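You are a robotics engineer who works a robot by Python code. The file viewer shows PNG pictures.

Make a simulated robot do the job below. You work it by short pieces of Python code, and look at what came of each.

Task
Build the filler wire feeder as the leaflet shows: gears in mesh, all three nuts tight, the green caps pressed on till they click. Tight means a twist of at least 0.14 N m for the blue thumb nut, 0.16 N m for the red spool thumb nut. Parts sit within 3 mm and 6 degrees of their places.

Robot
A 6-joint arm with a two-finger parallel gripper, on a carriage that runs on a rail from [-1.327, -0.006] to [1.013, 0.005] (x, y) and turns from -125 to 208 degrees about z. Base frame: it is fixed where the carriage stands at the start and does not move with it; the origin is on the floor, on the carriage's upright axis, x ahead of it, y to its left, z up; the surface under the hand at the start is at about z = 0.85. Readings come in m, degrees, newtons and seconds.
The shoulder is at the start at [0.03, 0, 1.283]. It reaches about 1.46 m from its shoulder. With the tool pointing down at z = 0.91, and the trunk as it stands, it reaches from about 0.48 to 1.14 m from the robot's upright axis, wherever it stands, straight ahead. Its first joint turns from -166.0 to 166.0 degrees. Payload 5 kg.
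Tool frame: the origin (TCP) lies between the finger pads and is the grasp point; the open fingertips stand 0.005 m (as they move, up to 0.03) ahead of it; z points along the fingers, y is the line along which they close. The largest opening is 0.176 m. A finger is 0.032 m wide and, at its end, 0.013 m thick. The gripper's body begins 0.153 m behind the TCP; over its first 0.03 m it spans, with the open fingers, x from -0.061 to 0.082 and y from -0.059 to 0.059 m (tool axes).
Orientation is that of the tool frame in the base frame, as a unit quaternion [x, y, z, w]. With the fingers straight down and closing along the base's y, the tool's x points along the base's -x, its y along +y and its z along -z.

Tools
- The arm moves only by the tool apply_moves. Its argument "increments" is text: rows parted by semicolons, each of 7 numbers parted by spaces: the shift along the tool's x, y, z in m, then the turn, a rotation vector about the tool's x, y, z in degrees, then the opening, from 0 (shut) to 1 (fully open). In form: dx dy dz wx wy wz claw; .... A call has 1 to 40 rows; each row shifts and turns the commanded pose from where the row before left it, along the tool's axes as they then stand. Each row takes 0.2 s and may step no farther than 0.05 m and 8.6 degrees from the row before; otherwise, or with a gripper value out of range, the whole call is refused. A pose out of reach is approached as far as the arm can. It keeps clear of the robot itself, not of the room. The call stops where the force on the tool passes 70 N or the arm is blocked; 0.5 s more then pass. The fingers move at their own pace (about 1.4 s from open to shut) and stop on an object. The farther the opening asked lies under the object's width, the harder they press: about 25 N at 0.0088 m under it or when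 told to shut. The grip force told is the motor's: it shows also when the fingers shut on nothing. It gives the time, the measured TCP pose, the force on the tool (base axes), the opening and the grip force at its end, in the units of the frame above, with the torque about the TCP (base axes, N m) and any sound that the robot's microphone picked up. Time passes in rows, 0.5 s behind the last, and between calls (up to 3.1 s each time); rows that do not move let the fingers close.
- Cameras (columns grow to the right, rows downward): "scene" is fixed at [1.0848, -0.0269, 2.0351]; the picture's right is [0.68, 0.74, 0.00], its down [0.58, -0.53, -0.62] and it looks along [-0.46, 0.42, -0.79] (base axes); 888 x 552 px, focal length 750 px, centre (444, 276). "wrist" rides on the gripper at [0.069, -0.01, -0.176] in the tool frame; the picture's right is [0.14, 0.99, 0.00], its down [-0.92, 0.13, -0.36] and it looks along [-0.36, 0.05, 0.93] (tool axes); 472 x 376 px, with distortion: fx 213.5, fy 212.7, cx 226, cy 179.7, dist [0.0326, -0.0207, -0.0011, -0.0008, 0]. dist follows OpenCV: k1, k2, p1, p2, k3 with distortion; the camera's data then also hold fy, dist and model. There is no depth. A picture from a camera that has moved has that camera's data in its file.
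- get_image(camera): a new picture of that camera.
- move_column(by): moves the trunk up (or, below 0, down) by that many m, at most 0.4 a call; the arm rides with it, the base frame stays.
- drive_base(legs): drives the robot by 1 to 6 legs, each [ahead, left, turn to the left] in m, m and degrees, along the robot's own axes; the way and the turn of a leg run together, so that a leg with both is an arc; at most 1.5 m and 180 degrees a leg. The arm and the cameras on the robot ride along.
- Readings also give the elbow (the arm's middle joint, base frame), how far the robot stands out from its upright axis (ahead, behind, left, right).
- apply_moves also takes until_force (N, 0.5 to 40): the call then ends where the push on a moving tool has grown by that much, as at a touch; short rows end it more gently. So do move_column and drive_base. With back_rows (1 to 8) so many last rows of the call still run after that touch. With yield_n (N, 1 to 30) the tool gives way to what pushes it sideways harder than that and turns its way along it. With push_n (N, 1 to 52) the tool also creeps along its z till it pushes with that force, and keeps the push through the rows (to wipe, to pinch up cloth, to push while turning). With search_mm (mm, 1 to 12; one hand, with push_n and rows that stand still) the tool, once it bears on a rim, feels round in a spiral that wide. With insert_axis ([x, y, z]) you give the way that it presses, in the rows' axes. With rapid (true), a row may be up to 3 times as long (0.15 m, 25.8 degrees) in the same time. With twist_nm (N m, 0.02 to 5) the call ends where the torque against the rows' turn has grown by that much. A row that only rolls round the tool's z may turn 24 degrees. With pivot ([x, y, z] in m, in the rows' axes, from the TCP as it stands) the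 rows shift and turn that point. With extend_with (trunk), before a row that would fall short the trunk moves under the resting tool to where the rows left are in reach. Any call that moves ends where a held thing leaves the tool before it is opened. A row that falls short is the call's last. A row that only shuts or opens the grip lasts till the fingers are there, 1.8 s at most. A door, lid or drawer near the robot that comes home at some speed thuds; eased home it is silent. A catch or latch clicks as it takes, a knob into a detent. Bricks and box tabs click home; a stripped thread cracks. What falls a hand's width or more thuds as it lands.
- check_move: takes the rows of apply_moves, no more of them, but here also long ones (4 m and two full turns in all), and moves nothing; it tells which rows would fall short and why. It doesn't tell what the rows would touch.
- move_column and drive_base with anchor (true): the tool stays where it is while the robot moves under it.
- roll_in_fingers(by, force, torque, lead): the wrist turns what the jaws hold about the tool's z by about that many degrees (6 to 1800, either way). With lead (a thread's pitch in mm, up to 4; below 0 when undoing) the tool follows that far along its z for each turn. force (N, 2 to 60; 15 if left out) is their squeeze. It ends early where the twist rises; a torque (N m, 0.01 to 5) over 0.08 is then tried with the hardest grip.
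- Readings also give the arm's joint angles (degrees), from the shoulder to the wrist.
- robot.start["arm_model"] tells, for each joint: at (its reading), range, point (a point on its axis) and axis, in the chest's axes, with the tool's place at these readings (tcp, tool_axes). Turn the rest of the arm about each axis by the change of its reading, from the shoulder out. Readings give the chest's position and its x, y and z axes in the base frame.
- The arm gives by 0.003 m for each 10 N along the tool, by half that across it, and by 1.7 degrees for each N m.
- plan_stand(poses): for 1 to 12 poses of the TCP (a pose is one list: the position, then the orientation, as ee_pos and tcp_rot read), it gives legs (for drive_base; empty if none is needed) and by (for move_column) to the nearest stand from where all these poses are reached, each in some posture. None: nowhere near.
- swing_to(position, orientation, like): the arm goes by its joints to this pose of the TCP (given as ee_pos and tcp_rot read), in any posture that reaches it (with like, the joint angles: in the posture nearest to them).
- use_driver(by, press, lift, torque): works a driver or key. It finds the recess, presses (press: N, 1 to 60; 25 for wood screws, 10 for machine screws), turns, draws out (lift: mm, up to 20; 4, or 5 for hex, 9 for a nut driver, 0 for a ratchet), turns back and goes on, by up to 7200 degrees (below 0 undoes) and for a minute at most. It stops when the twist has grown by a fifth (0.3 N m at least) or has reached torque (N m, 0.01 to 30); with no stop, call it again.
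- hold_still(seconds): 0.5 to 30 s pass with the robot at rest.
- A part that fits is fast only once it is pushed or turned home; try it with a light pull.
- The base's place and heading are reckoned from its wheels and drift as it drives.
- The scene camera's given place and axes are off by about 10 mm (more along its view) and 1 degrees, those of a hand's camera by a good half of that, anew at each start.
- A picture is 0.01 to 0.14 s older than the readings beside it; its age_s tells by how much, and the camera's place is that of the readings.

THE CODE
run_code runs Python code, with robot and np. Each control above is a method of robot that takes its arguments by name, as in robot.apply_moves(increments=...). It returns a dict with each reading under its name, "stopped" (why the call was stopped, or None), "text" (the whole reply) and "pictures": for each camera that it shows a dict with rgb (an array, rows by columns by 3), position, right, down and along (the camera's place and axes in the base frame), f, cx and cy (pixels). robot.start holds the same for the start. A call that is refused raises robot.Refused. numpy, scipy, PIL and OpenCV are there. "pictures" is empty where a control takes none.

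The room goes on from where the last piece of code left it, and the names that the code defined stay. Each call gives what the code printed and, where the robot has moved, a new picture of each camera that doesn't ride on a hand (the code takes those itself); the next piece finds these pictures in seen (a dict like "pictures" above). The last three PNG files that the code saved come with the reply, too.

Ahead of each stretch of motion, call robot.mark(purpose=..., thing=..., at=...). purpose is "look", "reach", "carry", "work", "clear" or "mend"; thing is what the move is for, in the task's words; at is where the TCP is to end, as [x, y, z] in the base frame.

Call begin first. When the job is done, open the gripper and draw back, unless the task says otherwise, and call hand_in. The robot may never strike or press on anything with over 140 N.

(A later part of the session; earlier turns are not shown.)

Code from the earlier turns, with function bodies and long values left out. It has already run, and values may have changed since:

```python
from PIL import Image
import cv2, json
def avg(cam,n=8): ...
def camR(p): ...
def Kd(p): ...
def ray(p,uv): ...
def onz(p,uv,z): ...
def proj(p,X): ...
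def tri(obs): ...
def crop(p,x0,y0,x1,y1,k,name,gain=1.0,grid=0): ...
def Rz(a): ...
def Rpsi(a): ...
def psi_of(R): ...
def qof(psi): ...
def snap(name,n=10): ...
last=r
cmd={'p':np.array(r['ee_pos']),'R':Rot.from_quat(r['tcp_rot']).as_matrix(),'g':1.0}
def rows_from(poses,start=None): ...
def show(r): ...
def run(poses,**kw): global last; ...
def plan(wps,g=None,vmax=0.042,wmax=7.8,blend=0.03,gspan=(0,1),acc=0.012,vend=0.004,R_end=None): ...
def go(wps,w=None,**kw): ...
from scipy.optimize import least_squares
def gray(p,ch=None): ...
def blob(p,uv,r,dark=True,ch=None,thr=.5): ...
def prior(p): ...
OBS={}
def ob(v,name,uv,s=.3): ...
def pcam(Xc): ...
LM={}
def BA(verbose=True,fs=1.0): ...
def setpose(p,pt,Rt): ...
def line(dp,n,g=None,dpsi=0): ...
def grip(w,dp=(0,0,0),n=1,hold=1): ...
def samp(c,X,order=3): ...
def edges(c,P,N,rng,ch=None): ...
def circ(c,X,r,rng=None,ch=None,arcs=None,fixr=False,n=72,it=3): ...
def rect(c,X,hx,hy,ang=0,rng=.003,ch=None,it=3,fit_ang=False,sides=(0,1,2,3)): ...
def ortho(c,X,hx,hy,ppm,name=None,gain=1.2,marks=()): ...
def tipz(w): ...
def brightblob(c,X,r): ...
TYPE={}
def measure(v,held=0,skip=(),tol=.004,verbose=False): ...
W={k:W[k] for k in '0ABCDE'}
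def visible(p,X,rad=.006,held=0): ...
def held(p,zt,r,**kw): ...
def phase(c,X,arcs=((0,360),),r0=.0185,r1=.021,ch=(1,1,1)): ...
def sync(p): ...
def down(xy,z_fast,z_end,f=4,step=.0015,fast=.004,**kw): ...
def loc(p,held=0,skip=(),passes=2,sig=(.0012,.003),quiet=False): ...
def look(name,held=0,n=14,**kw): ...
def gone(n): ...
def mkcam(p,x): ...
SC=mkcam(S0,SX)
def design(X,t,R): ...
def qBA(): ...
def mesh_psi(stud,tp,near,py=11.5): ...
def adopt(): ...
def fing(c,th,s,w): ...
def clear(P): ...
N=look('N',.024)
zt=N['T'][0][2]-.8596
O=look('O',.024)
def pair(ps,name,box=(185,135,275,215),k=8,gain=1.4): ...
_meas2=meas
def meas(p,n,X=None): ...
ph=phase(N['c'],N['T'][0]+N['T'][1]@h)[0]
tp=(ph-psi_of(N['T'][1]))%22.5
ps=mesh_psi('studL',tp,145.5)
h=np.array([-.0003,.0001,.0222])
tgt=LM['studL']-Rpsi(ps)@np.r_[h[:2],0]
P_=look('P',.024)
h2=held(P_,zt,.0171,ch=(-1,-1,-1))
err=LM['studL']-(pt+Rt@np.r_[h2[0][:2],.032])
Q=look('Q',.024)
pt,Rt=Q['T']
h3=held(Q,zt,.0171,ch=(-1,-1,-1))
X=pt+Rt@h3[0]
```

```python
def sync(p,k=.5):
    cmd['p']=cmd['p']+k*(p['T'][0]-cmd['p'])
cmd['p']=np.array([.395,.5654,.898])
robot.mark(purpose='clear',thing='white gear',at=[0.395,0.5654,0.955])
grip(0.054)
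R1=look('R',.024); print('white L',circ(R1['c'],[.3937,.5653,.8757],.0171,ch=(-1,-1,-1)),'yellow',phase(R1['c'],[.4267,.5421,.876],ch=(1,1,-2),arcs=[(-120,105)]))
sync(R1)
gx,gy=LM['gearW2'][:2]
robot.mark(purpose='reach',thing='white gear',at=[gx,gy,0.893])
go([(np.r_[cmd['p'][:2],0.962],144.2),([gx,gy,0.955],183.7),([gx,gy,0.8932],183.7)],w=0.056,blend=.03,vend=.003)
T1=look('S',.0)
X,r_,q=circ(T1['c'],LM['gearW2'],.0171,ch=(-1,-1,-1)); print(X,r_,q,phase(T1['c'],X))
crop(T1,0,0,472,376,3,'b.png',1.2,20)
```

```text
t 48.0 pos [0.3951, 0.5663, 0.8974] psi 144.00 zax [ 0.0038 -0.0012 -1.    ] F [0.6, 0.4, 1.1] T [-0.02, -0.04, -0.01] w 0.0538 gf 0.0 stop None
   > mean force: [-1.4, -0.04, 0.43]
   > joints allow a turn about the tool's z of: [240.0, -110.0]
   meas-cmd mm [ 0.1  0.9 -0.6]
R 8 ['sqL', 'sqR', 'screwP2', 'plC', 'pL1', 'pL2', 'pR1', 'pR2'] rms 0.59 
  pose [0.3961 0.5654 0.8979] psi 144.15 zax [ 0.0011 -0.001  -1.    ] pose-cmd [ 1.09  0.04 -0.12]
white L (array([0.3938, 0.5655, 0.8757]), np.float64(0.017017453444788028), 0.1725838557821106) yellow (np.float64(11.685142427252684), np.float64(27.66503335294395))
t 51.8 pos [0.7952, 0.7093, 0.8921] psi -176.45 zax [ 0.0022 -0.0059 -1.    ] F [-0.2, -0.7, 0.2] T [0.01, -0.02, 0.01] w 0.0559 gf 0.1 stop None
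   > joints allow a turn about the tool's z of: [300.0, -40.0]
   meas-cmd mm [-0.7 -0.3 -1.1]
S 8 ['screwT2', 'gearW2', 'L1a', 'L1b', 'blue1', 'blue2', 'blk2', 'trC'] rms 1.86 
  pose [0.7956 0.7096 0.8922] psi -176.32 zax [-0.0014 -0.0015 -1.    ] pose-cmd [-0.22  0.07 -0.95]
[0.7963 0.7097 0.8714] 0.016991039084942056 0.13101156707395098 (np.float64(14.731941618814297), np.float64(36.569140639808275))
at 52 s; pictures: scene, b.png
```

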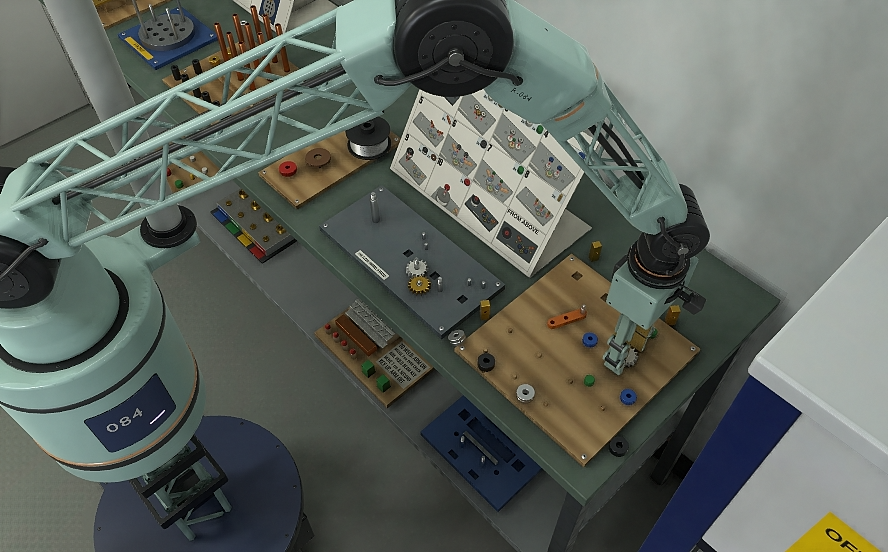

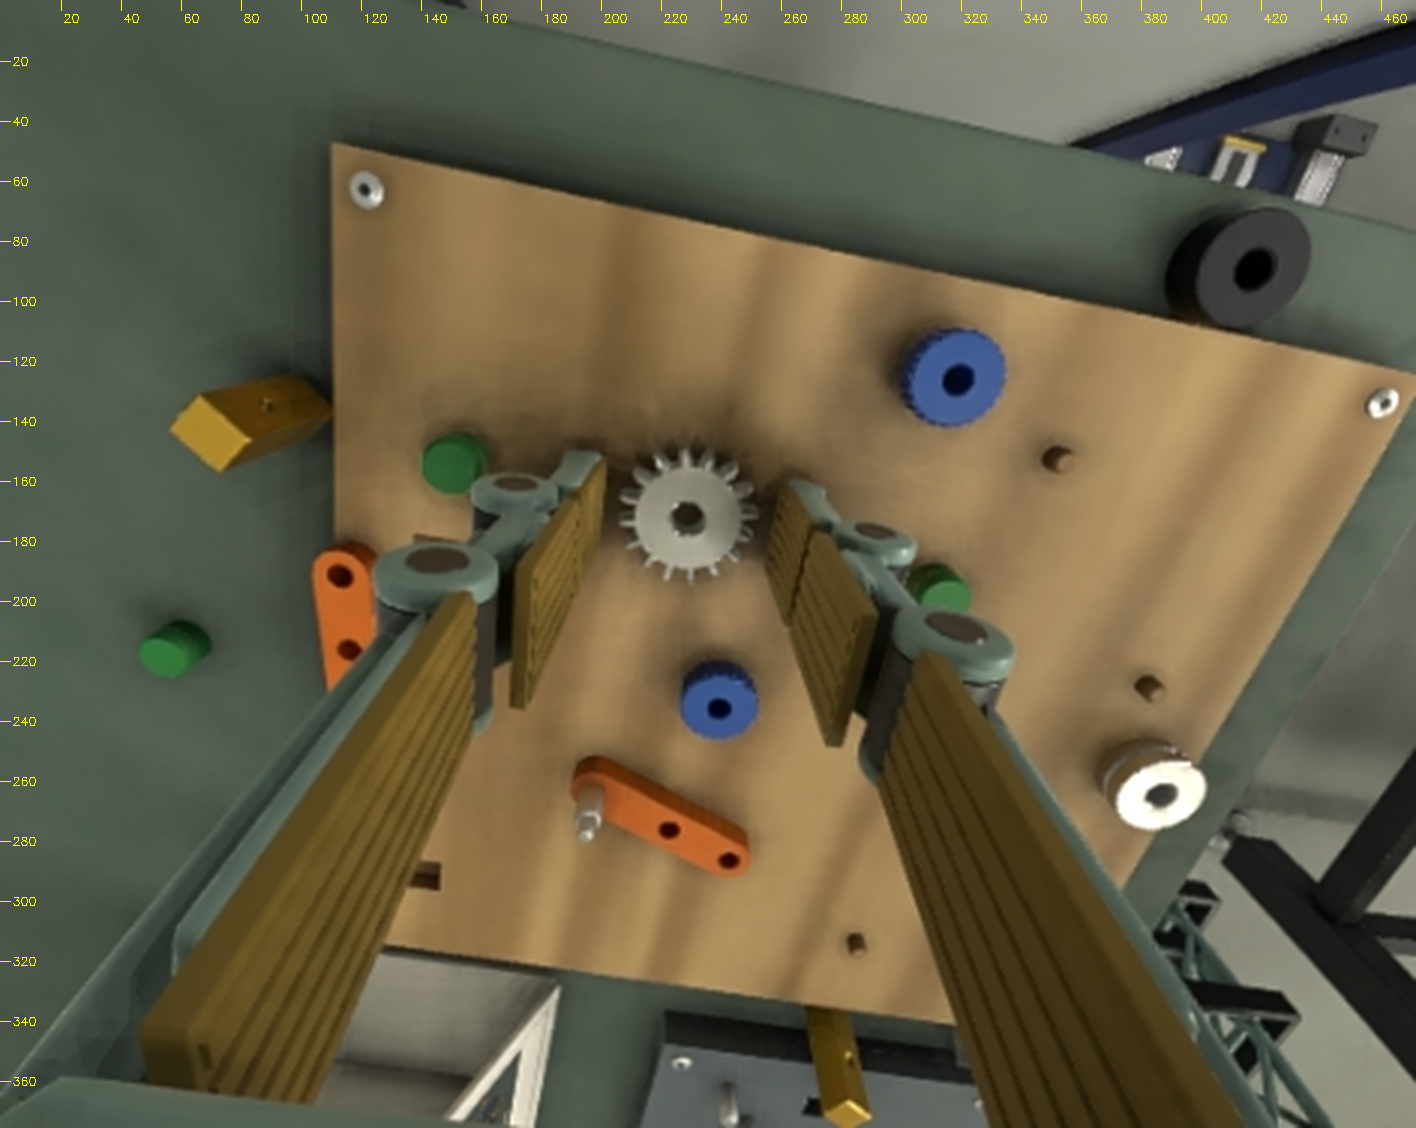

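```python
qBA(); sync(T1); gone('gearW2')
grip(0.033,hold=2)
U=look('U',.024); zt=U['T'][0][2]-.8714
h,r_,q=held(U,zt,.0171,ch=(-1,-1,-1)); ph=phase(U['c'],U['T'][0]+U['T'][1]@h)[0]; tp=(ph-psi_of(U['T'][1]))%22.5; ps=mesh_psi('studR',tp,214.5,11.7); print(zt,h,r_,tp,ps)
assert last['width']>.04
tgt=LM['studR']-Rpsi(ps)@np.r_[h[:2],0]; tgt[2]=0.9027+zt+.01+.004
robot.mark(purpose='carry',thing='white gear',at=[tgt[0],tgt[1],0.897])
def carry(wps,settle=1,**kw):
    k=dict(blend=.025,vmax=.03,wmax=6.5,acc=.007,vend=.002); k.update(kw)
    ps=plan(wps,None,**k); ps+=[ps[-1]]*settle
    r=run(ps); cmd['psi']=wps[-1][1]
    if r['stopped']: adopt(); raise RuntimeError(r['stopped'])
    return r
carry([(np.r_[cmd['p'][:2],.952],183.7),(np.r_[tgt[:2],.955],ps),(tgt,ps)])
V=look('V',.024); h2=held(V,zt,.0171,ch=(-1,-1,-1)); print(h2)
pt,Rt=V['T']; err=LM['studR']-(pt+Rt@np.r_[h2[0][:2],zt+.01]); print('err',err*1000)
crop(V,0,0,472,376,3,'b.png',1.2,20)
```

```text
mount [  67.1844   -8.5978 -170.6966] +- [0.2838 0.2784 0.5806] rot [ 0.9796 -0.0188  0.2243] +- [0.0556 0.0578 0.0737] rms 0.18974220854391527
t 52.7 pos [0.7951, 0.7092, 0.8923] psi -176.45 zax [ 0.0021 -0.0039 -1.    ] F [0.0, -0.1, 0.2] T [-0.05, 0.02, 0.03] w 0.0442 gf 24.4 stop None
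   > mean force: [-0.07, 0.04, 0.14]
   > joints allow a turn about the tool's z of: [300.0, -40.0]
   meas-cmd mm [-0.7 -0.3 -0.4]
U 7 ['screwT2', 'L1a', 'L1b', 'blue1', 'blue2', 'blk2', 'trC'] rms 0.30 
  pose [0.7957 0.7094 0.8924] psi -176.45 zax [ 0.0005 -0.0025 -1.    ] pose-cmd [-0.08 -0.16 -0.32]
0.020980075462612602 [0.0008 0.0003 0.021 ] 0.0170816113157665 11.071705410099497 216.22183001548075
t 57.3 pos [0.456, 0.5655, 0.9378] psi -144.11 zax [ 0.0006 -0.0019 -1.    ] F [0.5, 0.5, 0.4] T [0.02, -0.03, 0.02] w 0.0442 gf 25.0 stop None
   > joints allow a turn about the tool's z of: [320.0, -20.0]
   meas-cmd mm [-3.2  0.1  0.1]
V 11 ['sqR', 'screwT3', 'screwP1', 'screwP2', 'blk1', 'trA', 'plC', 'plD', 'labA', 'pR1', 'pR2'] rms 0.69 
  pose [0.4578 0.5647 0.9381] psi -143.93 zax [ 0.001  -0.0017 -1.    ] pose-cmd [-1.36 -0.75  0.43]
(array([0.0008, 0.0002, 0.021 ]), np.float64(0.016968846307579676), 0.1694004493238867)
err [ 1.3875  0.657  -4.5179]
at 57 s; pictures: scene, b.png
```

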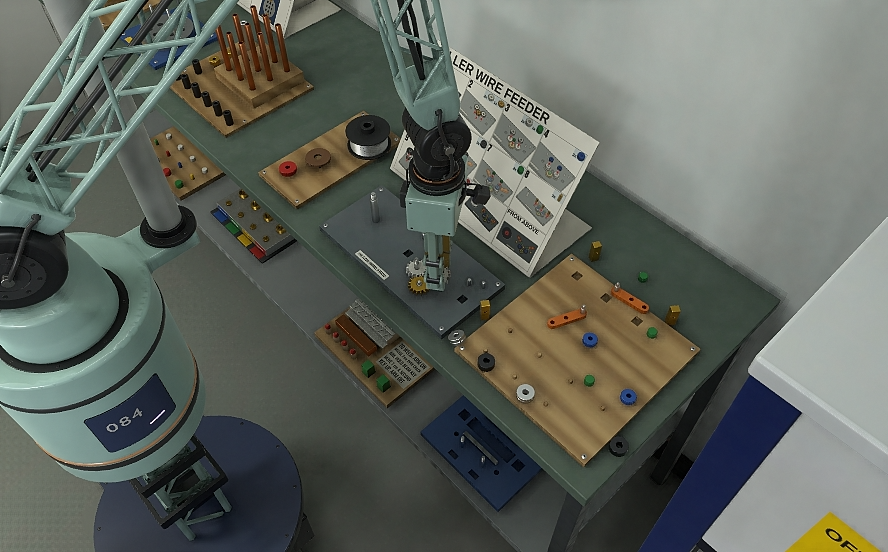

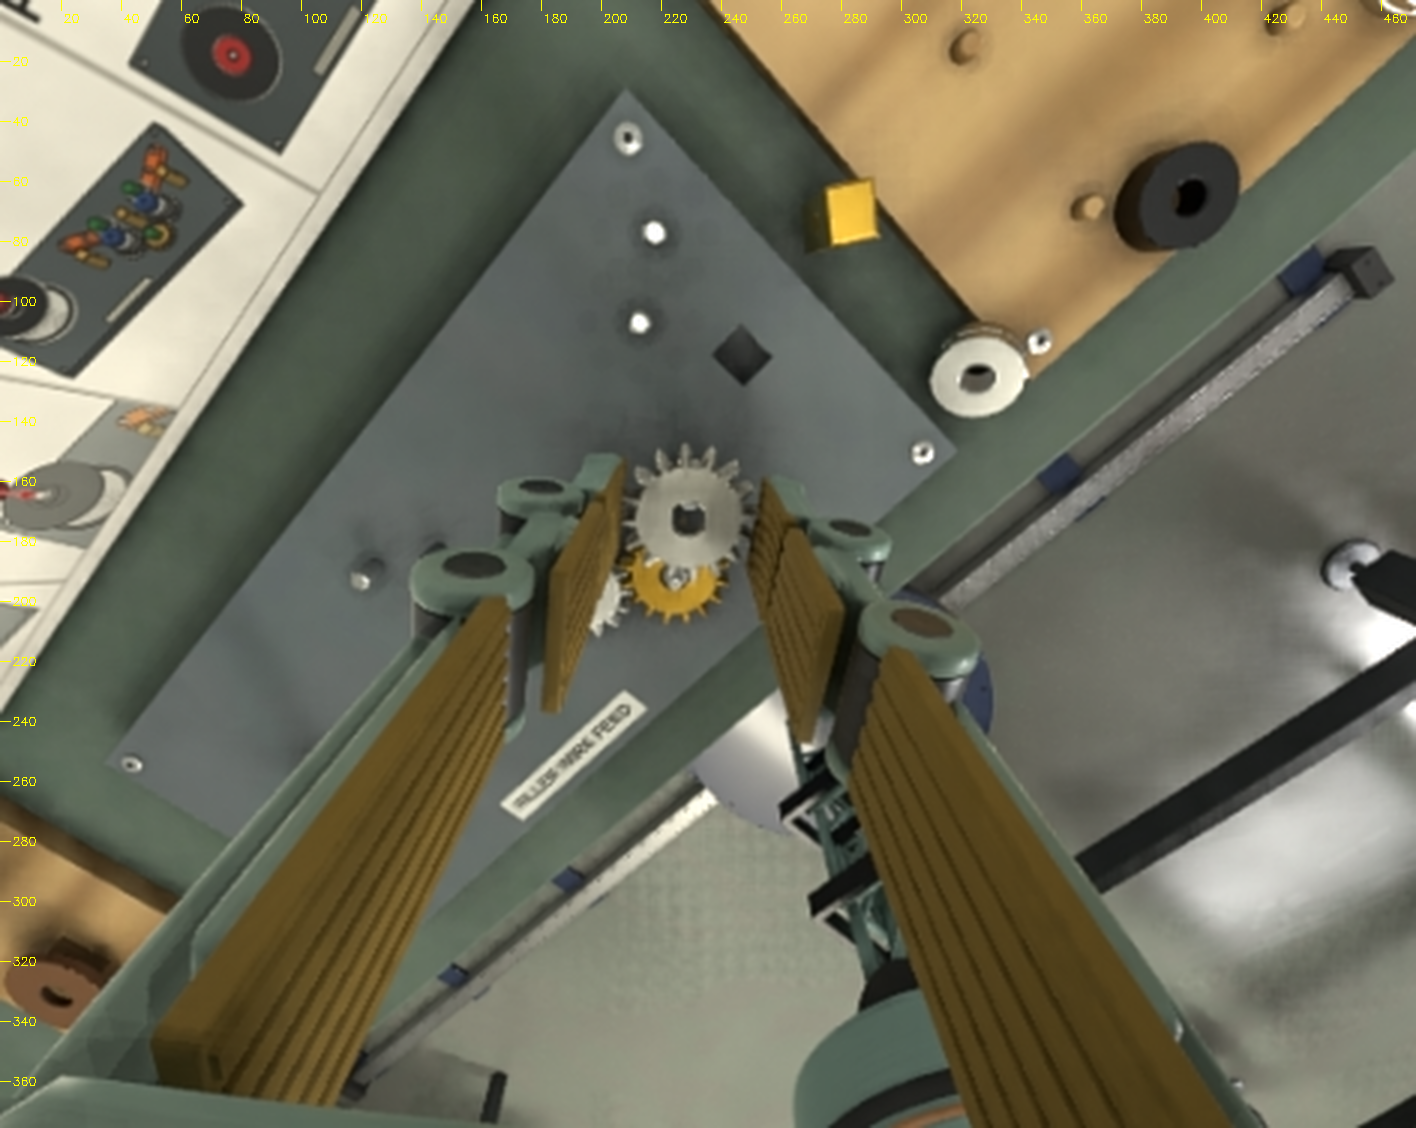

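```python
V2=look('V2',.024)
pt,Rt=V2['T']; err=LM['studR']-(pt+Rt@np.r_[h2[0][:2],zt+.01]); print('err',err*1000, V2['position'],V['position'])
```

```text
V2 11 ['sqR', 'screwT3', 'screwP1', 'screwP2', 'blk1', 'trA', 'plC', 'plD', 'labA', 'pR1', 'pR2'] rms 0.69 
  pose [0.4578 0.5647 0.9381] psi -143.93 zax [ 0.001  -0.0017 -1.    ] pose-cmd [-1.36 -0.75  0.43]
err [ 1.3904  0.6559 -4.515 ] [0.5072 0.6132 1.1144] [0.5072 0.6132 1.1144]
at 57 s; pictures: none, as the robot has not moved
```

```python
sync(V2,.5)
r=down(tgt,0.9355,0.8925,f=7,step=.0025)
Q=look('X',.024); pt,Rt=Q['T']; h3=held(Q,zt,.0171,ch=(-1,-1,-1)); X=pt+Rt@h3[0]; print(h3,X)
ortho(Q['c'],X-[.025,0,0],.07,.05,9000,'a.png',1.5,marks=[(X,.0055),(LM['studR'],.0005)])
```

```text
t 61.7 pos [0.4579, 0.5651, 0.8966] psi -144.11 zax [ 0.0006 -0.0019 -1.    ] F [-0.4, -0.4, 0.4] T [-0.03, 0.02, -0.02] w 0.0442 gf 24.2 stop stopped in row 19: the force on the tool changed by as much as was asked; the commanded pose now lies on the row's line, as far along as the tool got
   > joints allow a turn about the tool's z of: [320.0, -30.0]
   > stopped in row 19: the force on the tool changed by as much as was asked; the commanded pose now lies on the row's line, as far along as the tool got
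   meas-cmd mm [-1.3 -0.3  4.1]
   stop z 0.8966 0.8969
X 10 ['sqR', 'screwT3', 'screwP1', 'screwP2', 'blk1', 'trA', 'plD', 'labA', 'pR1', 'pR2'] rms 1.13 
  pose [0.4592 0.5658 0.8962] psi -143.94 zax [ 0.0023 -0.0016 -1.    ] pose-cmd [-0.01  0.35 -0.56]
(array([0.0007, 0.0002, 0.021 ]), np.float64(0.017067058258641757), 0.10326500127846963) [0.4599 0.566  0.8752]
at 62 s; pictures: scene, a.png
```

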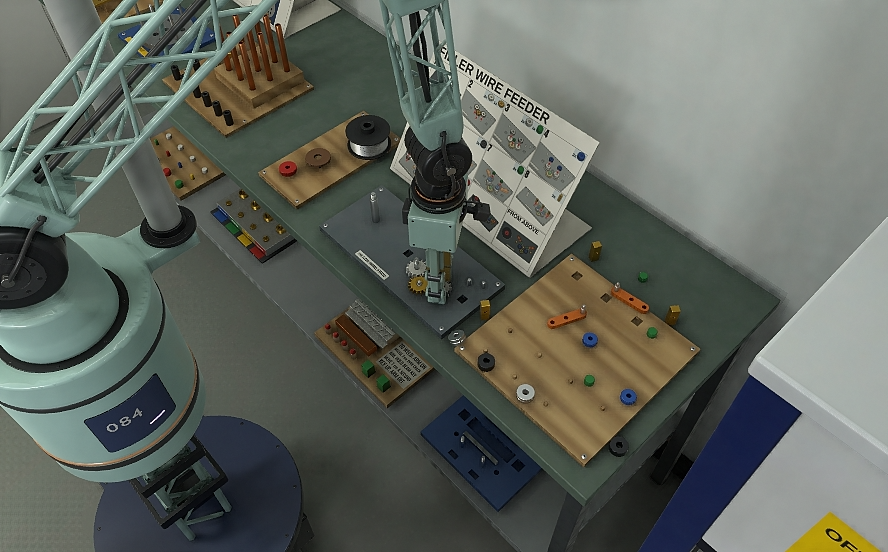

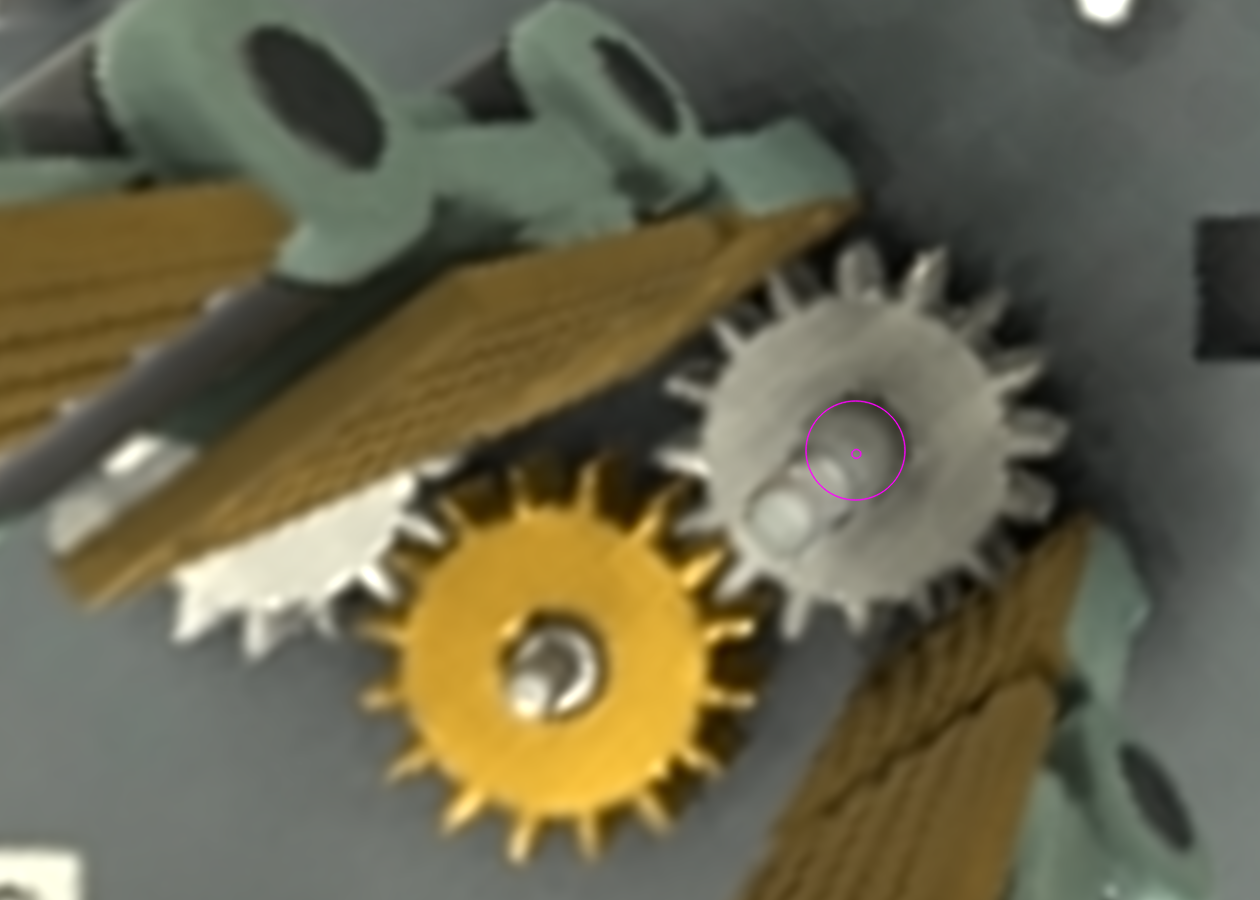

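```python
robot.mark(purpose='clear',thing='white gear',at=[0.4595,0.5655,0.955])
grip(0.052)
Y_=look('Y',.024); sync(Y_,.3)
qBA()
def tiles_of(X,views,rad=.025,size=340,gain=1.2,cols=4,name='a.png',draw=None):
    T=[]
    for v in views:
        c=SC if v=='scene' else (W[v]['c'] if isinstance(v,str) else v); uv=proj(c,X); s=np.linalg.norm(proj(c,X+c['right']*rad)-uv); k=size/2/s
        Mx=np.array([[k,0,size/2-k*uv[0]],[0,k,size/2-k*uv[1]]])
        a=np.clip(cv2.warpAffine(c['rgb'].astype(np.float32),Mx,(size,size),flags=cv2.INTER_CUBIC)*gain,0,255).astype(np.uint8)
        if draw is not None:
            for P in draw:
                q=(proj(c,P).reshape(-1,2)@Mx[:,:2].T+Mx[:,2])*16
                cv2.polylines(a,[q.astype(np.int32)],False,(255,0,255),1,cv2.LINE_AA,4)
        cv2.putText(a,str(v) if isinstance(v,str) else '',(4,16),0,.55,(255,255,0),1); T.append(a)
    while len(T)%cols: T.append(T[0]*0)
    Image.fromarray(np.vstack([np.hstack(T[i:i+cols]) for i in range(0,len(T),cols)])).save(name)
def ring(X,r,n=(0,0,1)):
    n=np.array(n,float); n/=np.linalg.norm(n); u=np.cross([0,1,0],n); u/=np.linalg.norm(u); v=np.cross(n,u); a=np.linspace(0,2*np.pi,49)[:,None]
    return np.array(X)+r*(np.cos(a)*u+np.sin(a)*v)
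tiles_of(LM['roll1'],['0','A','E','F','I','K','V','X','Y','scene'],draw=[ring(LM['roll1'],.015)])
tiles_of(LM['roll2'],['A','E','S','scene'],name='b.png',draw=[ring(LM['roll2'],.015)])
```

```text
t 62.2 pos [0.4579, 0.5652, 0.8966] psi -144.11 zax [ 0.0006 -0.0019 -1.    ] F [-0.4, -1.2, 0.3] T [-0.02, -0.02, 0.0] w 0.0521 gf 0.0 stop None
   > mean force: [0.16, 0.15, -0.03]
   > joints allow a turn about the tool's z of: [320.0, -30.0]
   meas-cmd mm [-1.3 -0.2 -0.2]
Y 10 ['sqR', 'screwT3', 'screwP1', 'screwP2', 'blk1', 'trA', 'plD', 'labA', 'pR1', 'pR2'] rms 1.21 
  pose [0.4592 0.5658 0.8963] psi -143.94 zax [ 0.002  -0.0017 -1.    ] pose-cmd [-0.    0.38 -0.51]
mount [  67.2489   -8.5953 -170.7426] +- [0.2606 0.2532 0.5437] rot [ 0.9667 -0.0297  0.2303] +- [0.0508 0.0538 0.0641] rms 0.2156981097889159
  big A screwT2 [0.94 0.38]
  big A screwT4 [1.01 0.2 ]
  big M pR2 [1.24 0.39]
at 62 s; pictures: scene, a.png, b.png
```

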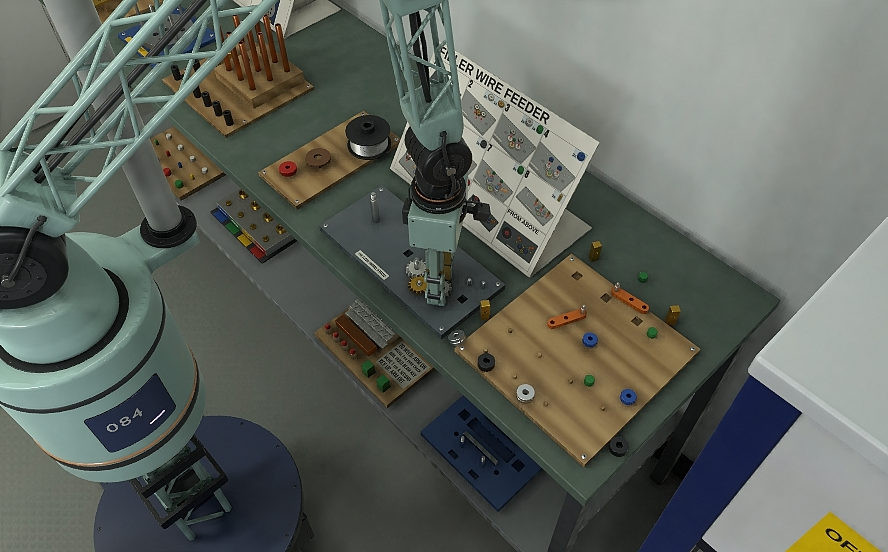

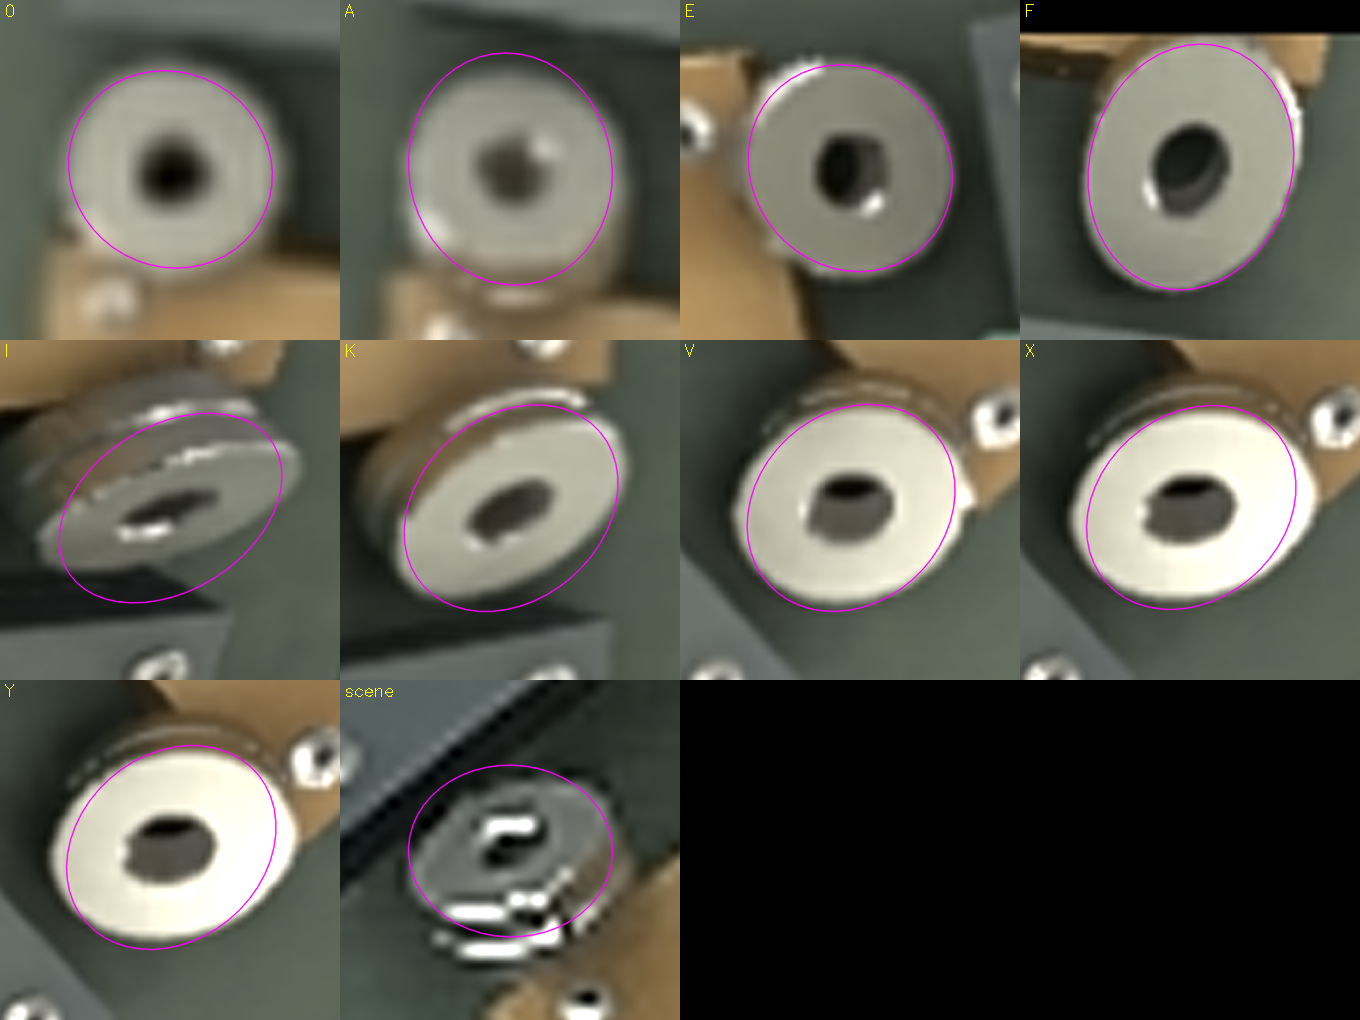

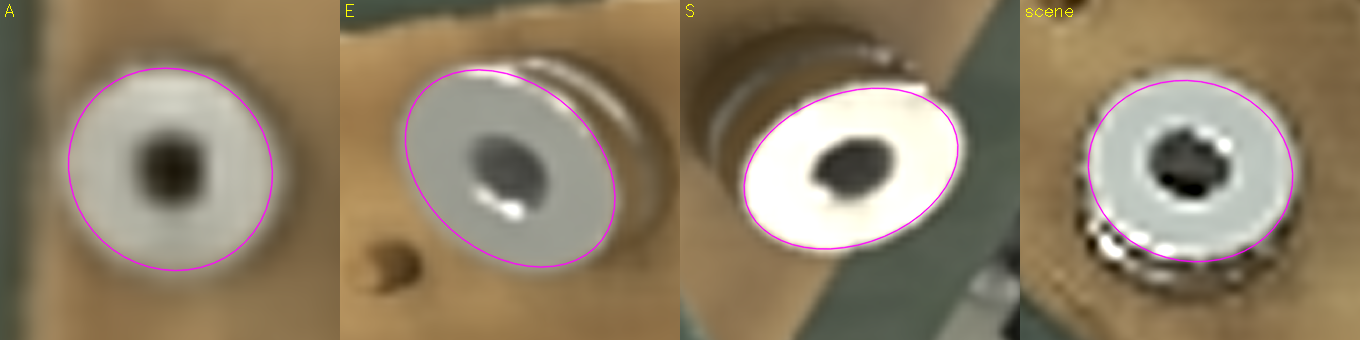

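```python
def circ3(views,X,r,n=(0,0,1),free_n=True,ch=None,rng=.002,it=4,arcs=None):
    X=np.array(X,float); n=np.array(n,float); n/=np.linalg.norm(n)
    for k in range(it):
        data=[]
        for v in views:
            c=SC if v=='scene' else W[v]['c']; P=ring(X,r,n)[:-1]; N=(P-X)/r
            if arcs=='far':
                d=X-c['position']; d-=n*(d@n); m=N@d/np.linalg.norm(d)>-.3; P,N=P[m],N[m]
            d,g=edges(c,P,N,rng,ch); Q=P+N*d[:,None]; w=np.minimum(g/max(np.median(g),1e-6),1)
            dist=np.linalg.norm(X-c['position'])/c['f']
            data.append((c['position'],Q-c['position'],w/dist))
        def res(x):
            nn=n+np.array([x[3],x[4],0])*free_n; nn/=np.linalg.norm(nn); C=X+x[:3]; out=[]
            for o,v,w in data:
                t=((C-o)@nn)/(v@nn); out.append((np.linalg.norm(o+v*t[:,None]-C,axis=1)-(r+x[5]))*w)
            return np.r_[np.concatenate(out),x[3:5]*.1]
        s=least_squares(res,np.zeros(6),x_scale=[.001]*3+[.05]*2+[.001],loss='cauchy',f_scale=.3)
        X=X+s.x[:3]; n=n+np.array([s.x[3],s.x[4],0])*free_n; n/=np.linalg.norm(n); r+=s.x[5]
    return X,r,n,np.median(abs(s.fun))
XR1,rr,NR1,q=circ3(['I','K','V','X','Y','F','E'],LM['roll1'],.0157,(-.37,0,.93),ch=(-1,-1,-1)); print(XR1,rr,NR1,np.degrees(np.arccos(NR1[2])),q)
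print('roll2',circ3(['E','S','U','A'],LM['roll2'],.0157,ch=(0,-1,-2)))
print('blk1',circ3(['B','K','V','L'],LM['blk1'],.0157,arcs='far')); print('blk2',circ3(['B','S','U','A'],LM['blk2'],.0157,arcs='far'))
print({n:LM[n] for n in('blk1','blk2','blue1','blue2','roll2','L1a','L1b','L2a','L2b')})
GR=(1,-2,1)
caps={'capA':[('B',(252.7,208.3)),('A',(235.2,170.8))],'capB':[('B',(376,213.5)),('S',(150,154))],'capC':[('I',(32,80.5)),('S',(54.5,218))]}
for n,o in caps.items():
    X,res=tri([(W[v]['c'],uv) for v,uv in o])
    vs=[v for v in W if visible(W[v],X,.01) and np.linalg.norm(W[v]['c']['position']-X)<.42]
    X2,r_,nn,q=circ3(vs,X,.0085,free_n=False,ch=GR,arcs='far'); LM[n]=X2; print(n,X,vs,X2,r_,q)
tiles_of(XR1,['0','E','F','I','K','V','X','scene'],draw=[ring(XR1,rr,NR1),ring(XR1-NR1*.014,rr,NR1)])
tiles_of(LM['capA'],['B','E','A','scene'],rad=.018,name='b.png',gain=1.6,draw=[ring(LM['capA'],r_)])
tiles_of(LM['capC'],['I','K','S','L'],rad=.018,name='c.png',gain=1.8,draw=[ring(LM['capC'],r_)])
```

```text
[0.5571 0.5158 0.8692] 0.0154453875513305 [-0.4685  0.0022  0.8835] 27.938616563287745 0.11841664898685181
roll2 (array([0.7274, 0.5204, 0.8753]), np.float64(0.015545850030116833), array([ 0.0028, -0.0056,  1.    ]), np.float64(0.08845388418505337))
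blk1 (array([0.6359, 0.516 , 0.8756]), np.float64(0.015636623718347592), array([0.0129, 0.0122, 0.9998]), np.float64(0.0722052979979676))
blk2 (array([0.898 , 0.5681, 0.8614]), np.float64(0.016354178553898143), array([-0.0943,  0.0506,  0.9943]), np.float64(0.08788298988828834))
{'blk1': array([0.6359, 0.5155, 0.8752]), 'blk2': array([0.8986, 0.5673, 0.8628]), 'blue1': array([0.7327, 0.6858, 0.8774]), 'blue2': array([0.8543, 0.6442, 0.8774]), 'roll2': array([0.727 , 0.5205, 0.8752]), 'L1a': array([0.6595, 0.6653, 0.8716]), 'L1b': array([0.67  , 0.6912, 0.8716]), 'L2a': array([0.7547, 0.817 , 0.8716]), 'L2b': array([0.7267, 0.8138, 0.8716])}
capA [0.7824 0.6212 0.8781] ['E'] [0.4897 0.4852 1.1351] 1.4457273779938662e-06 3903.5165080207894
capB [0.7997 0.7848 0.8707] ['B', 'C', 'D', 'U'] [0.7993 0.784  0.8738] 0.008405597210640615 0.08026301737756592
capC [0.7041 0.8837 0.8614] ['I', 'J', 'K', 'S', 'U'] [0.7037 0.8839 0.8623] 0.008374811217018666 0.11742377486925243
at 62 s; pictures: a.png, b.png, c.png
```

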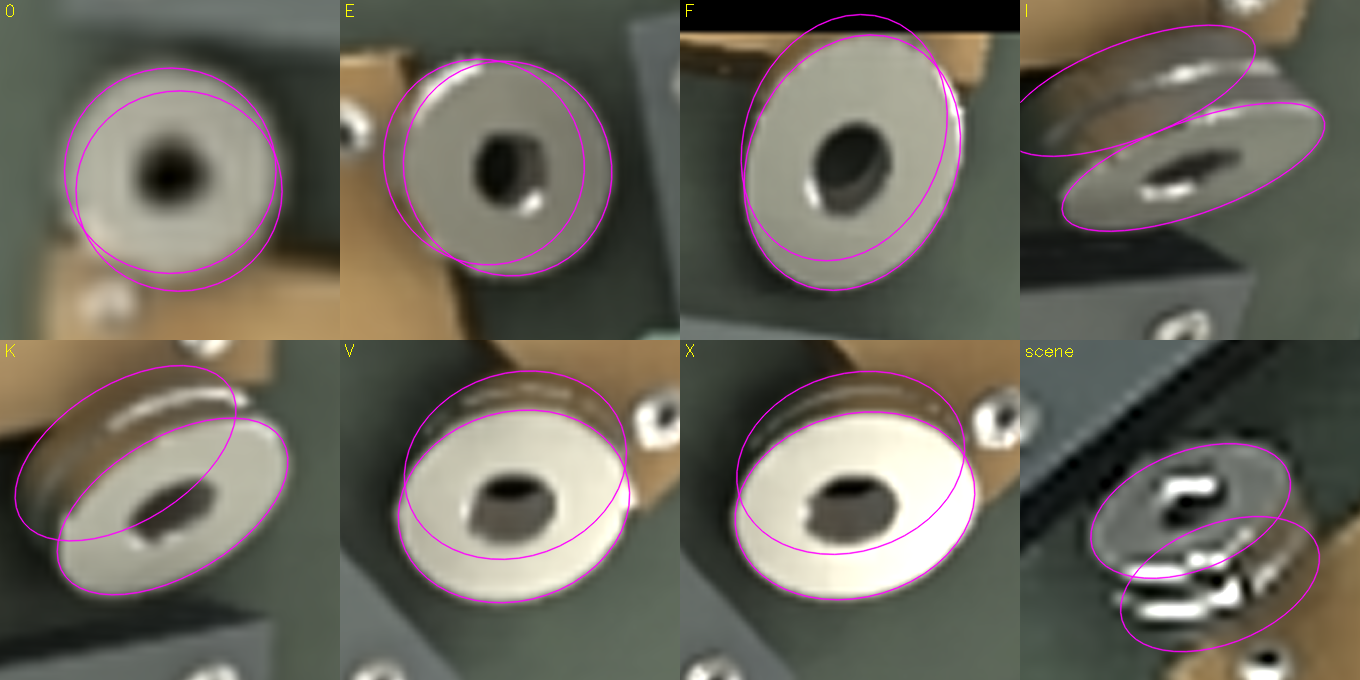

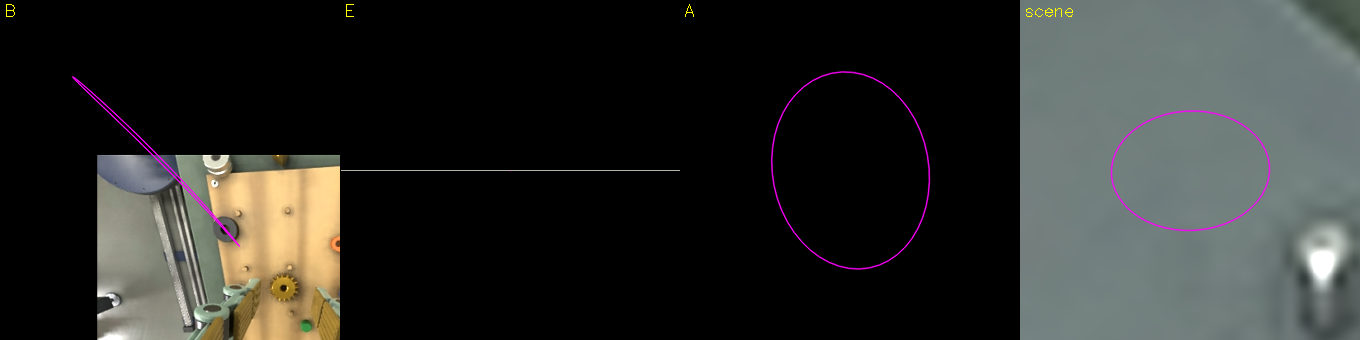

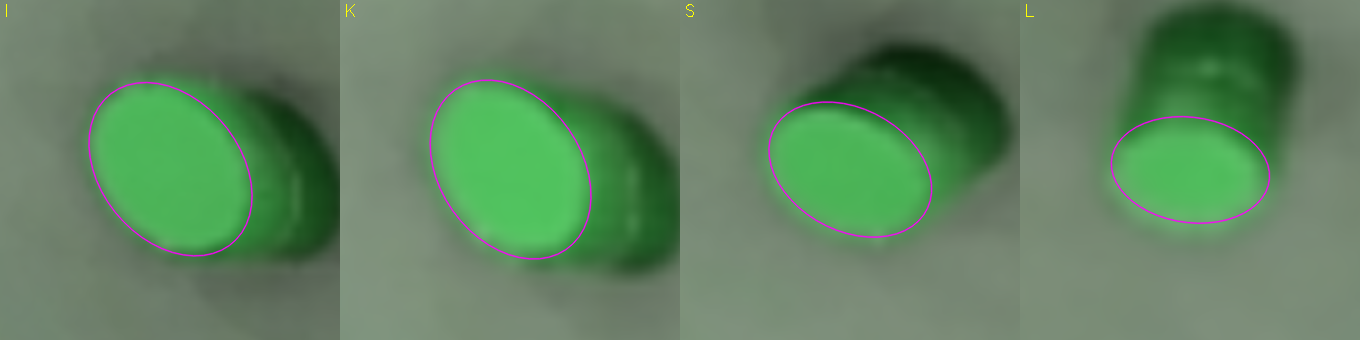

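```python
X2,r_,nn,q=circ3(['B','E','A'],[.7824,.6212,.8745],.0084,free_n=False,ch=GR,arcs='far'); LM['capA']=X2; print(X2,r_,q)
assert abs(X2[2]-.874)<.003
gx,gy=LM['capA'][:2]
robot.mark(purpose='reach',thing='green cap',at=[gx,gy,0.8955])
go([(np.r_[cmd['p'][:2],0.958],216),([gx,gy,0.95],220),([gx,gy,0.8955],220)],w=0.03,blend=.028,vend=.003,gspan=(.3,.8))
Z=look('Z',.0)
X,r_,q=circ(Z['c'],LM['capA'],.0084,ch=GR); print(X,r_,q,Z['T'][1].T@(X-Z['T'][0]))
crop(Z,130,90,330,250,6,'b.png',1.4,10)
```

```text
[0.785  0.622  0.8749] 0.008306478342281416 0.08516327230444506
t 65.6 pos [0.7837, 0.6201, 0.8949] psi -140.12 zax [ 0.0051 -0.0024 -1.    ] F [-0.7, -0.1, -1.9] T [0.02, 0.04, 0.03] w 0.0299 gf 0.1 stop None
   > joints allow a turn about the tool's z of: [340.0, 0.0]
   meas-cmd mm [-1.3 -1.9 -0.6]
Z 9 ['sqT2', 'sqT3', 'screwT1', 'L1b', 'L2a', 'blue1', 'blue2', 'blk2', 'trB'] rms 0.94 
  pose [0.7841 0.6216 0.8949] psi -140.15 zax [ 0.0038 -0.0012 -1.    ] pose-cmd [-0.87 -0.36 -0.6 ]
[0.7862 0.6225 0.8749] 0.008531554981783561 0.08181461556713196 [0.0021 0.0005 0.02  ]
at 66 s; pictures: scene, b.png
```

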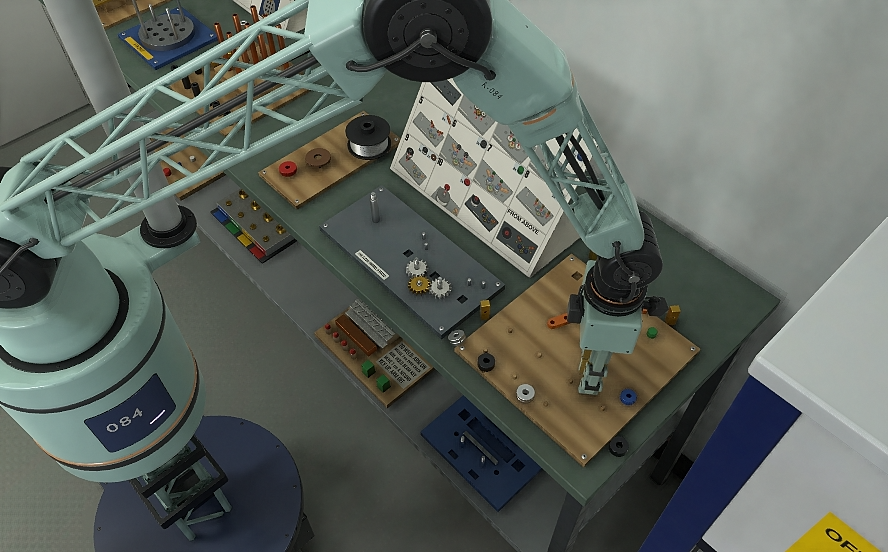

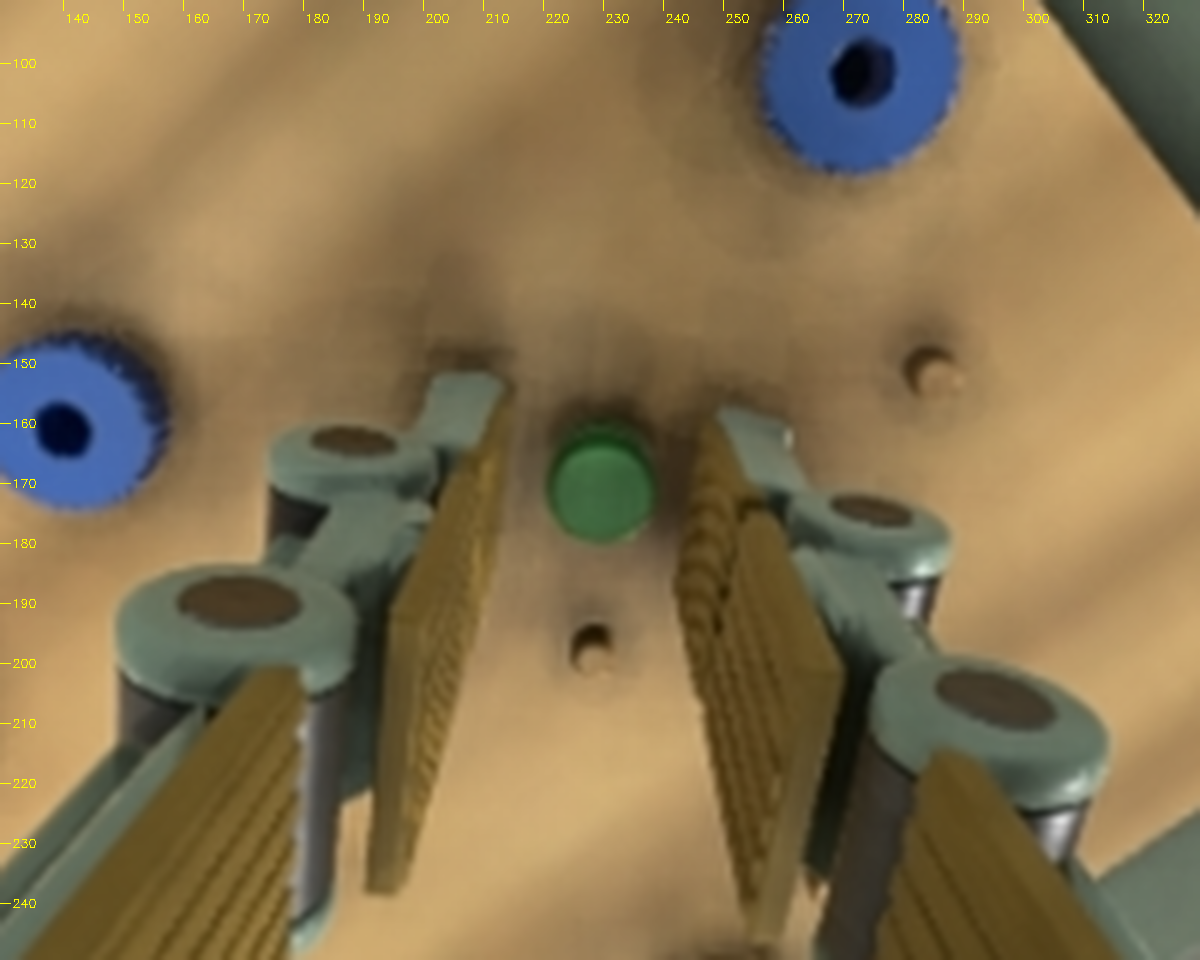

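```python
X2,r_,nn,q=circ3(['B','E','A','Z'],LM['capA'],.0084,free_n=False,ch=GR,arcs='far'); print(X2,r_,q); CAPH=X2[2]-.8615
sync(Z,.4)
grip(0.006,dp=np.r_[X2[:2]-cmd['p'][:2],0],hold=2)
p=look('a1',.01); zt=p['T'][0][2]-X2[2]; h,r_,q=held(p,zt,.0084,ch=GR); print(zt,h,r_,q,CAPH)
assert last['width']>.012
zb=zt+CAPH
tgt=LM['pinY']-Rpsi(180)@np.r_[h[:2],0]; tgt[2]=0.8825+zb+.004
robot.mark(purpose='carry',thing='green cap',at=[tgt[0],tgt[1],0.8762+zb])
carry([(np.r_[cmd['p'][:2],.952],220),(np.r_[tgt[:2],.957],180),(tgt,180)],settle=0)
p2=look('a2',.01); h2=held(p2,zt,.0084,ch=GR); print(h2)
pt,Rt=p2['T']; err=LM['pinY']-(pt+Rt@np.r_[h2[0][:2],zb]); print('err',err*1000)
pair([p,p2],'a.png')
```

```text
[0.7857 0.6221 0.874 ] 0.008319721459622667 0.09969065246064518
t 66.7 pos [0.7851, 0.6223, 0.8957] psi -140.12 zax [ 0.0051 -0.0024 -1.    ] F [-0.2, -0.2, 0.5] T [-0.01, -0.01, 0.0] w 0.0181 gf 24.8 stop None
   > mean force: [-0.03, 0.31, 0.01]
   > joints allow a turn about the tool's z of: [340.0, 0.0]
   meas-cmd mm [-0.6  0.2  0.4]
a1 9 ['sqT2', 'sqT3', 'screwT1', 'L1b', 'L2a', 'blue1', 'blue2', 'blk2', 'trB'] rms 0.92 
  pose [0.7852 0.6226 0.8951] psi -140.15 zax [ 0.0042 -0.0004 -1.    ] pose-cmd [-0.41  0.54 -0.12]
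0.021096336562377305 [ 0.0005 -0.0001  0.0211] 0.008645084901438246 0.1539429680601782 0.012546686805134488
t 71.1 pos [0.427, 0.5418, 0.9187] psi 179.89 zax [-0.002 -0.002 -1.   ] F [0.1, 0.1, -0.1] T [0.04, -0.01, 0.01] w 0.0181 gf 24.7 stop None
   > joints allow a turn about the tool's z of: [280.0, -70.0]
   meas-cmd mm [ 1.  -0.3 -1.4]
a2 6 ['sqR', 'screwP1', 'screwP2', 'plD', 'pR1', 'pR2'] rms 0.64 
  pose [0.4275 0.5425 0.9189] psi 179.98 zax [-0.0007 -0.0015 -1.    ] pose-cmd [ 1.47  0.47 -1.24]
(array([-0.0001, -0.0005,  0.0211]), np.float64(0.009698517389391818), 0.18709648827338107)
err [-0.9298 -0.8073 -2.9847]
at 71 s; pictures: scene, a.png
```

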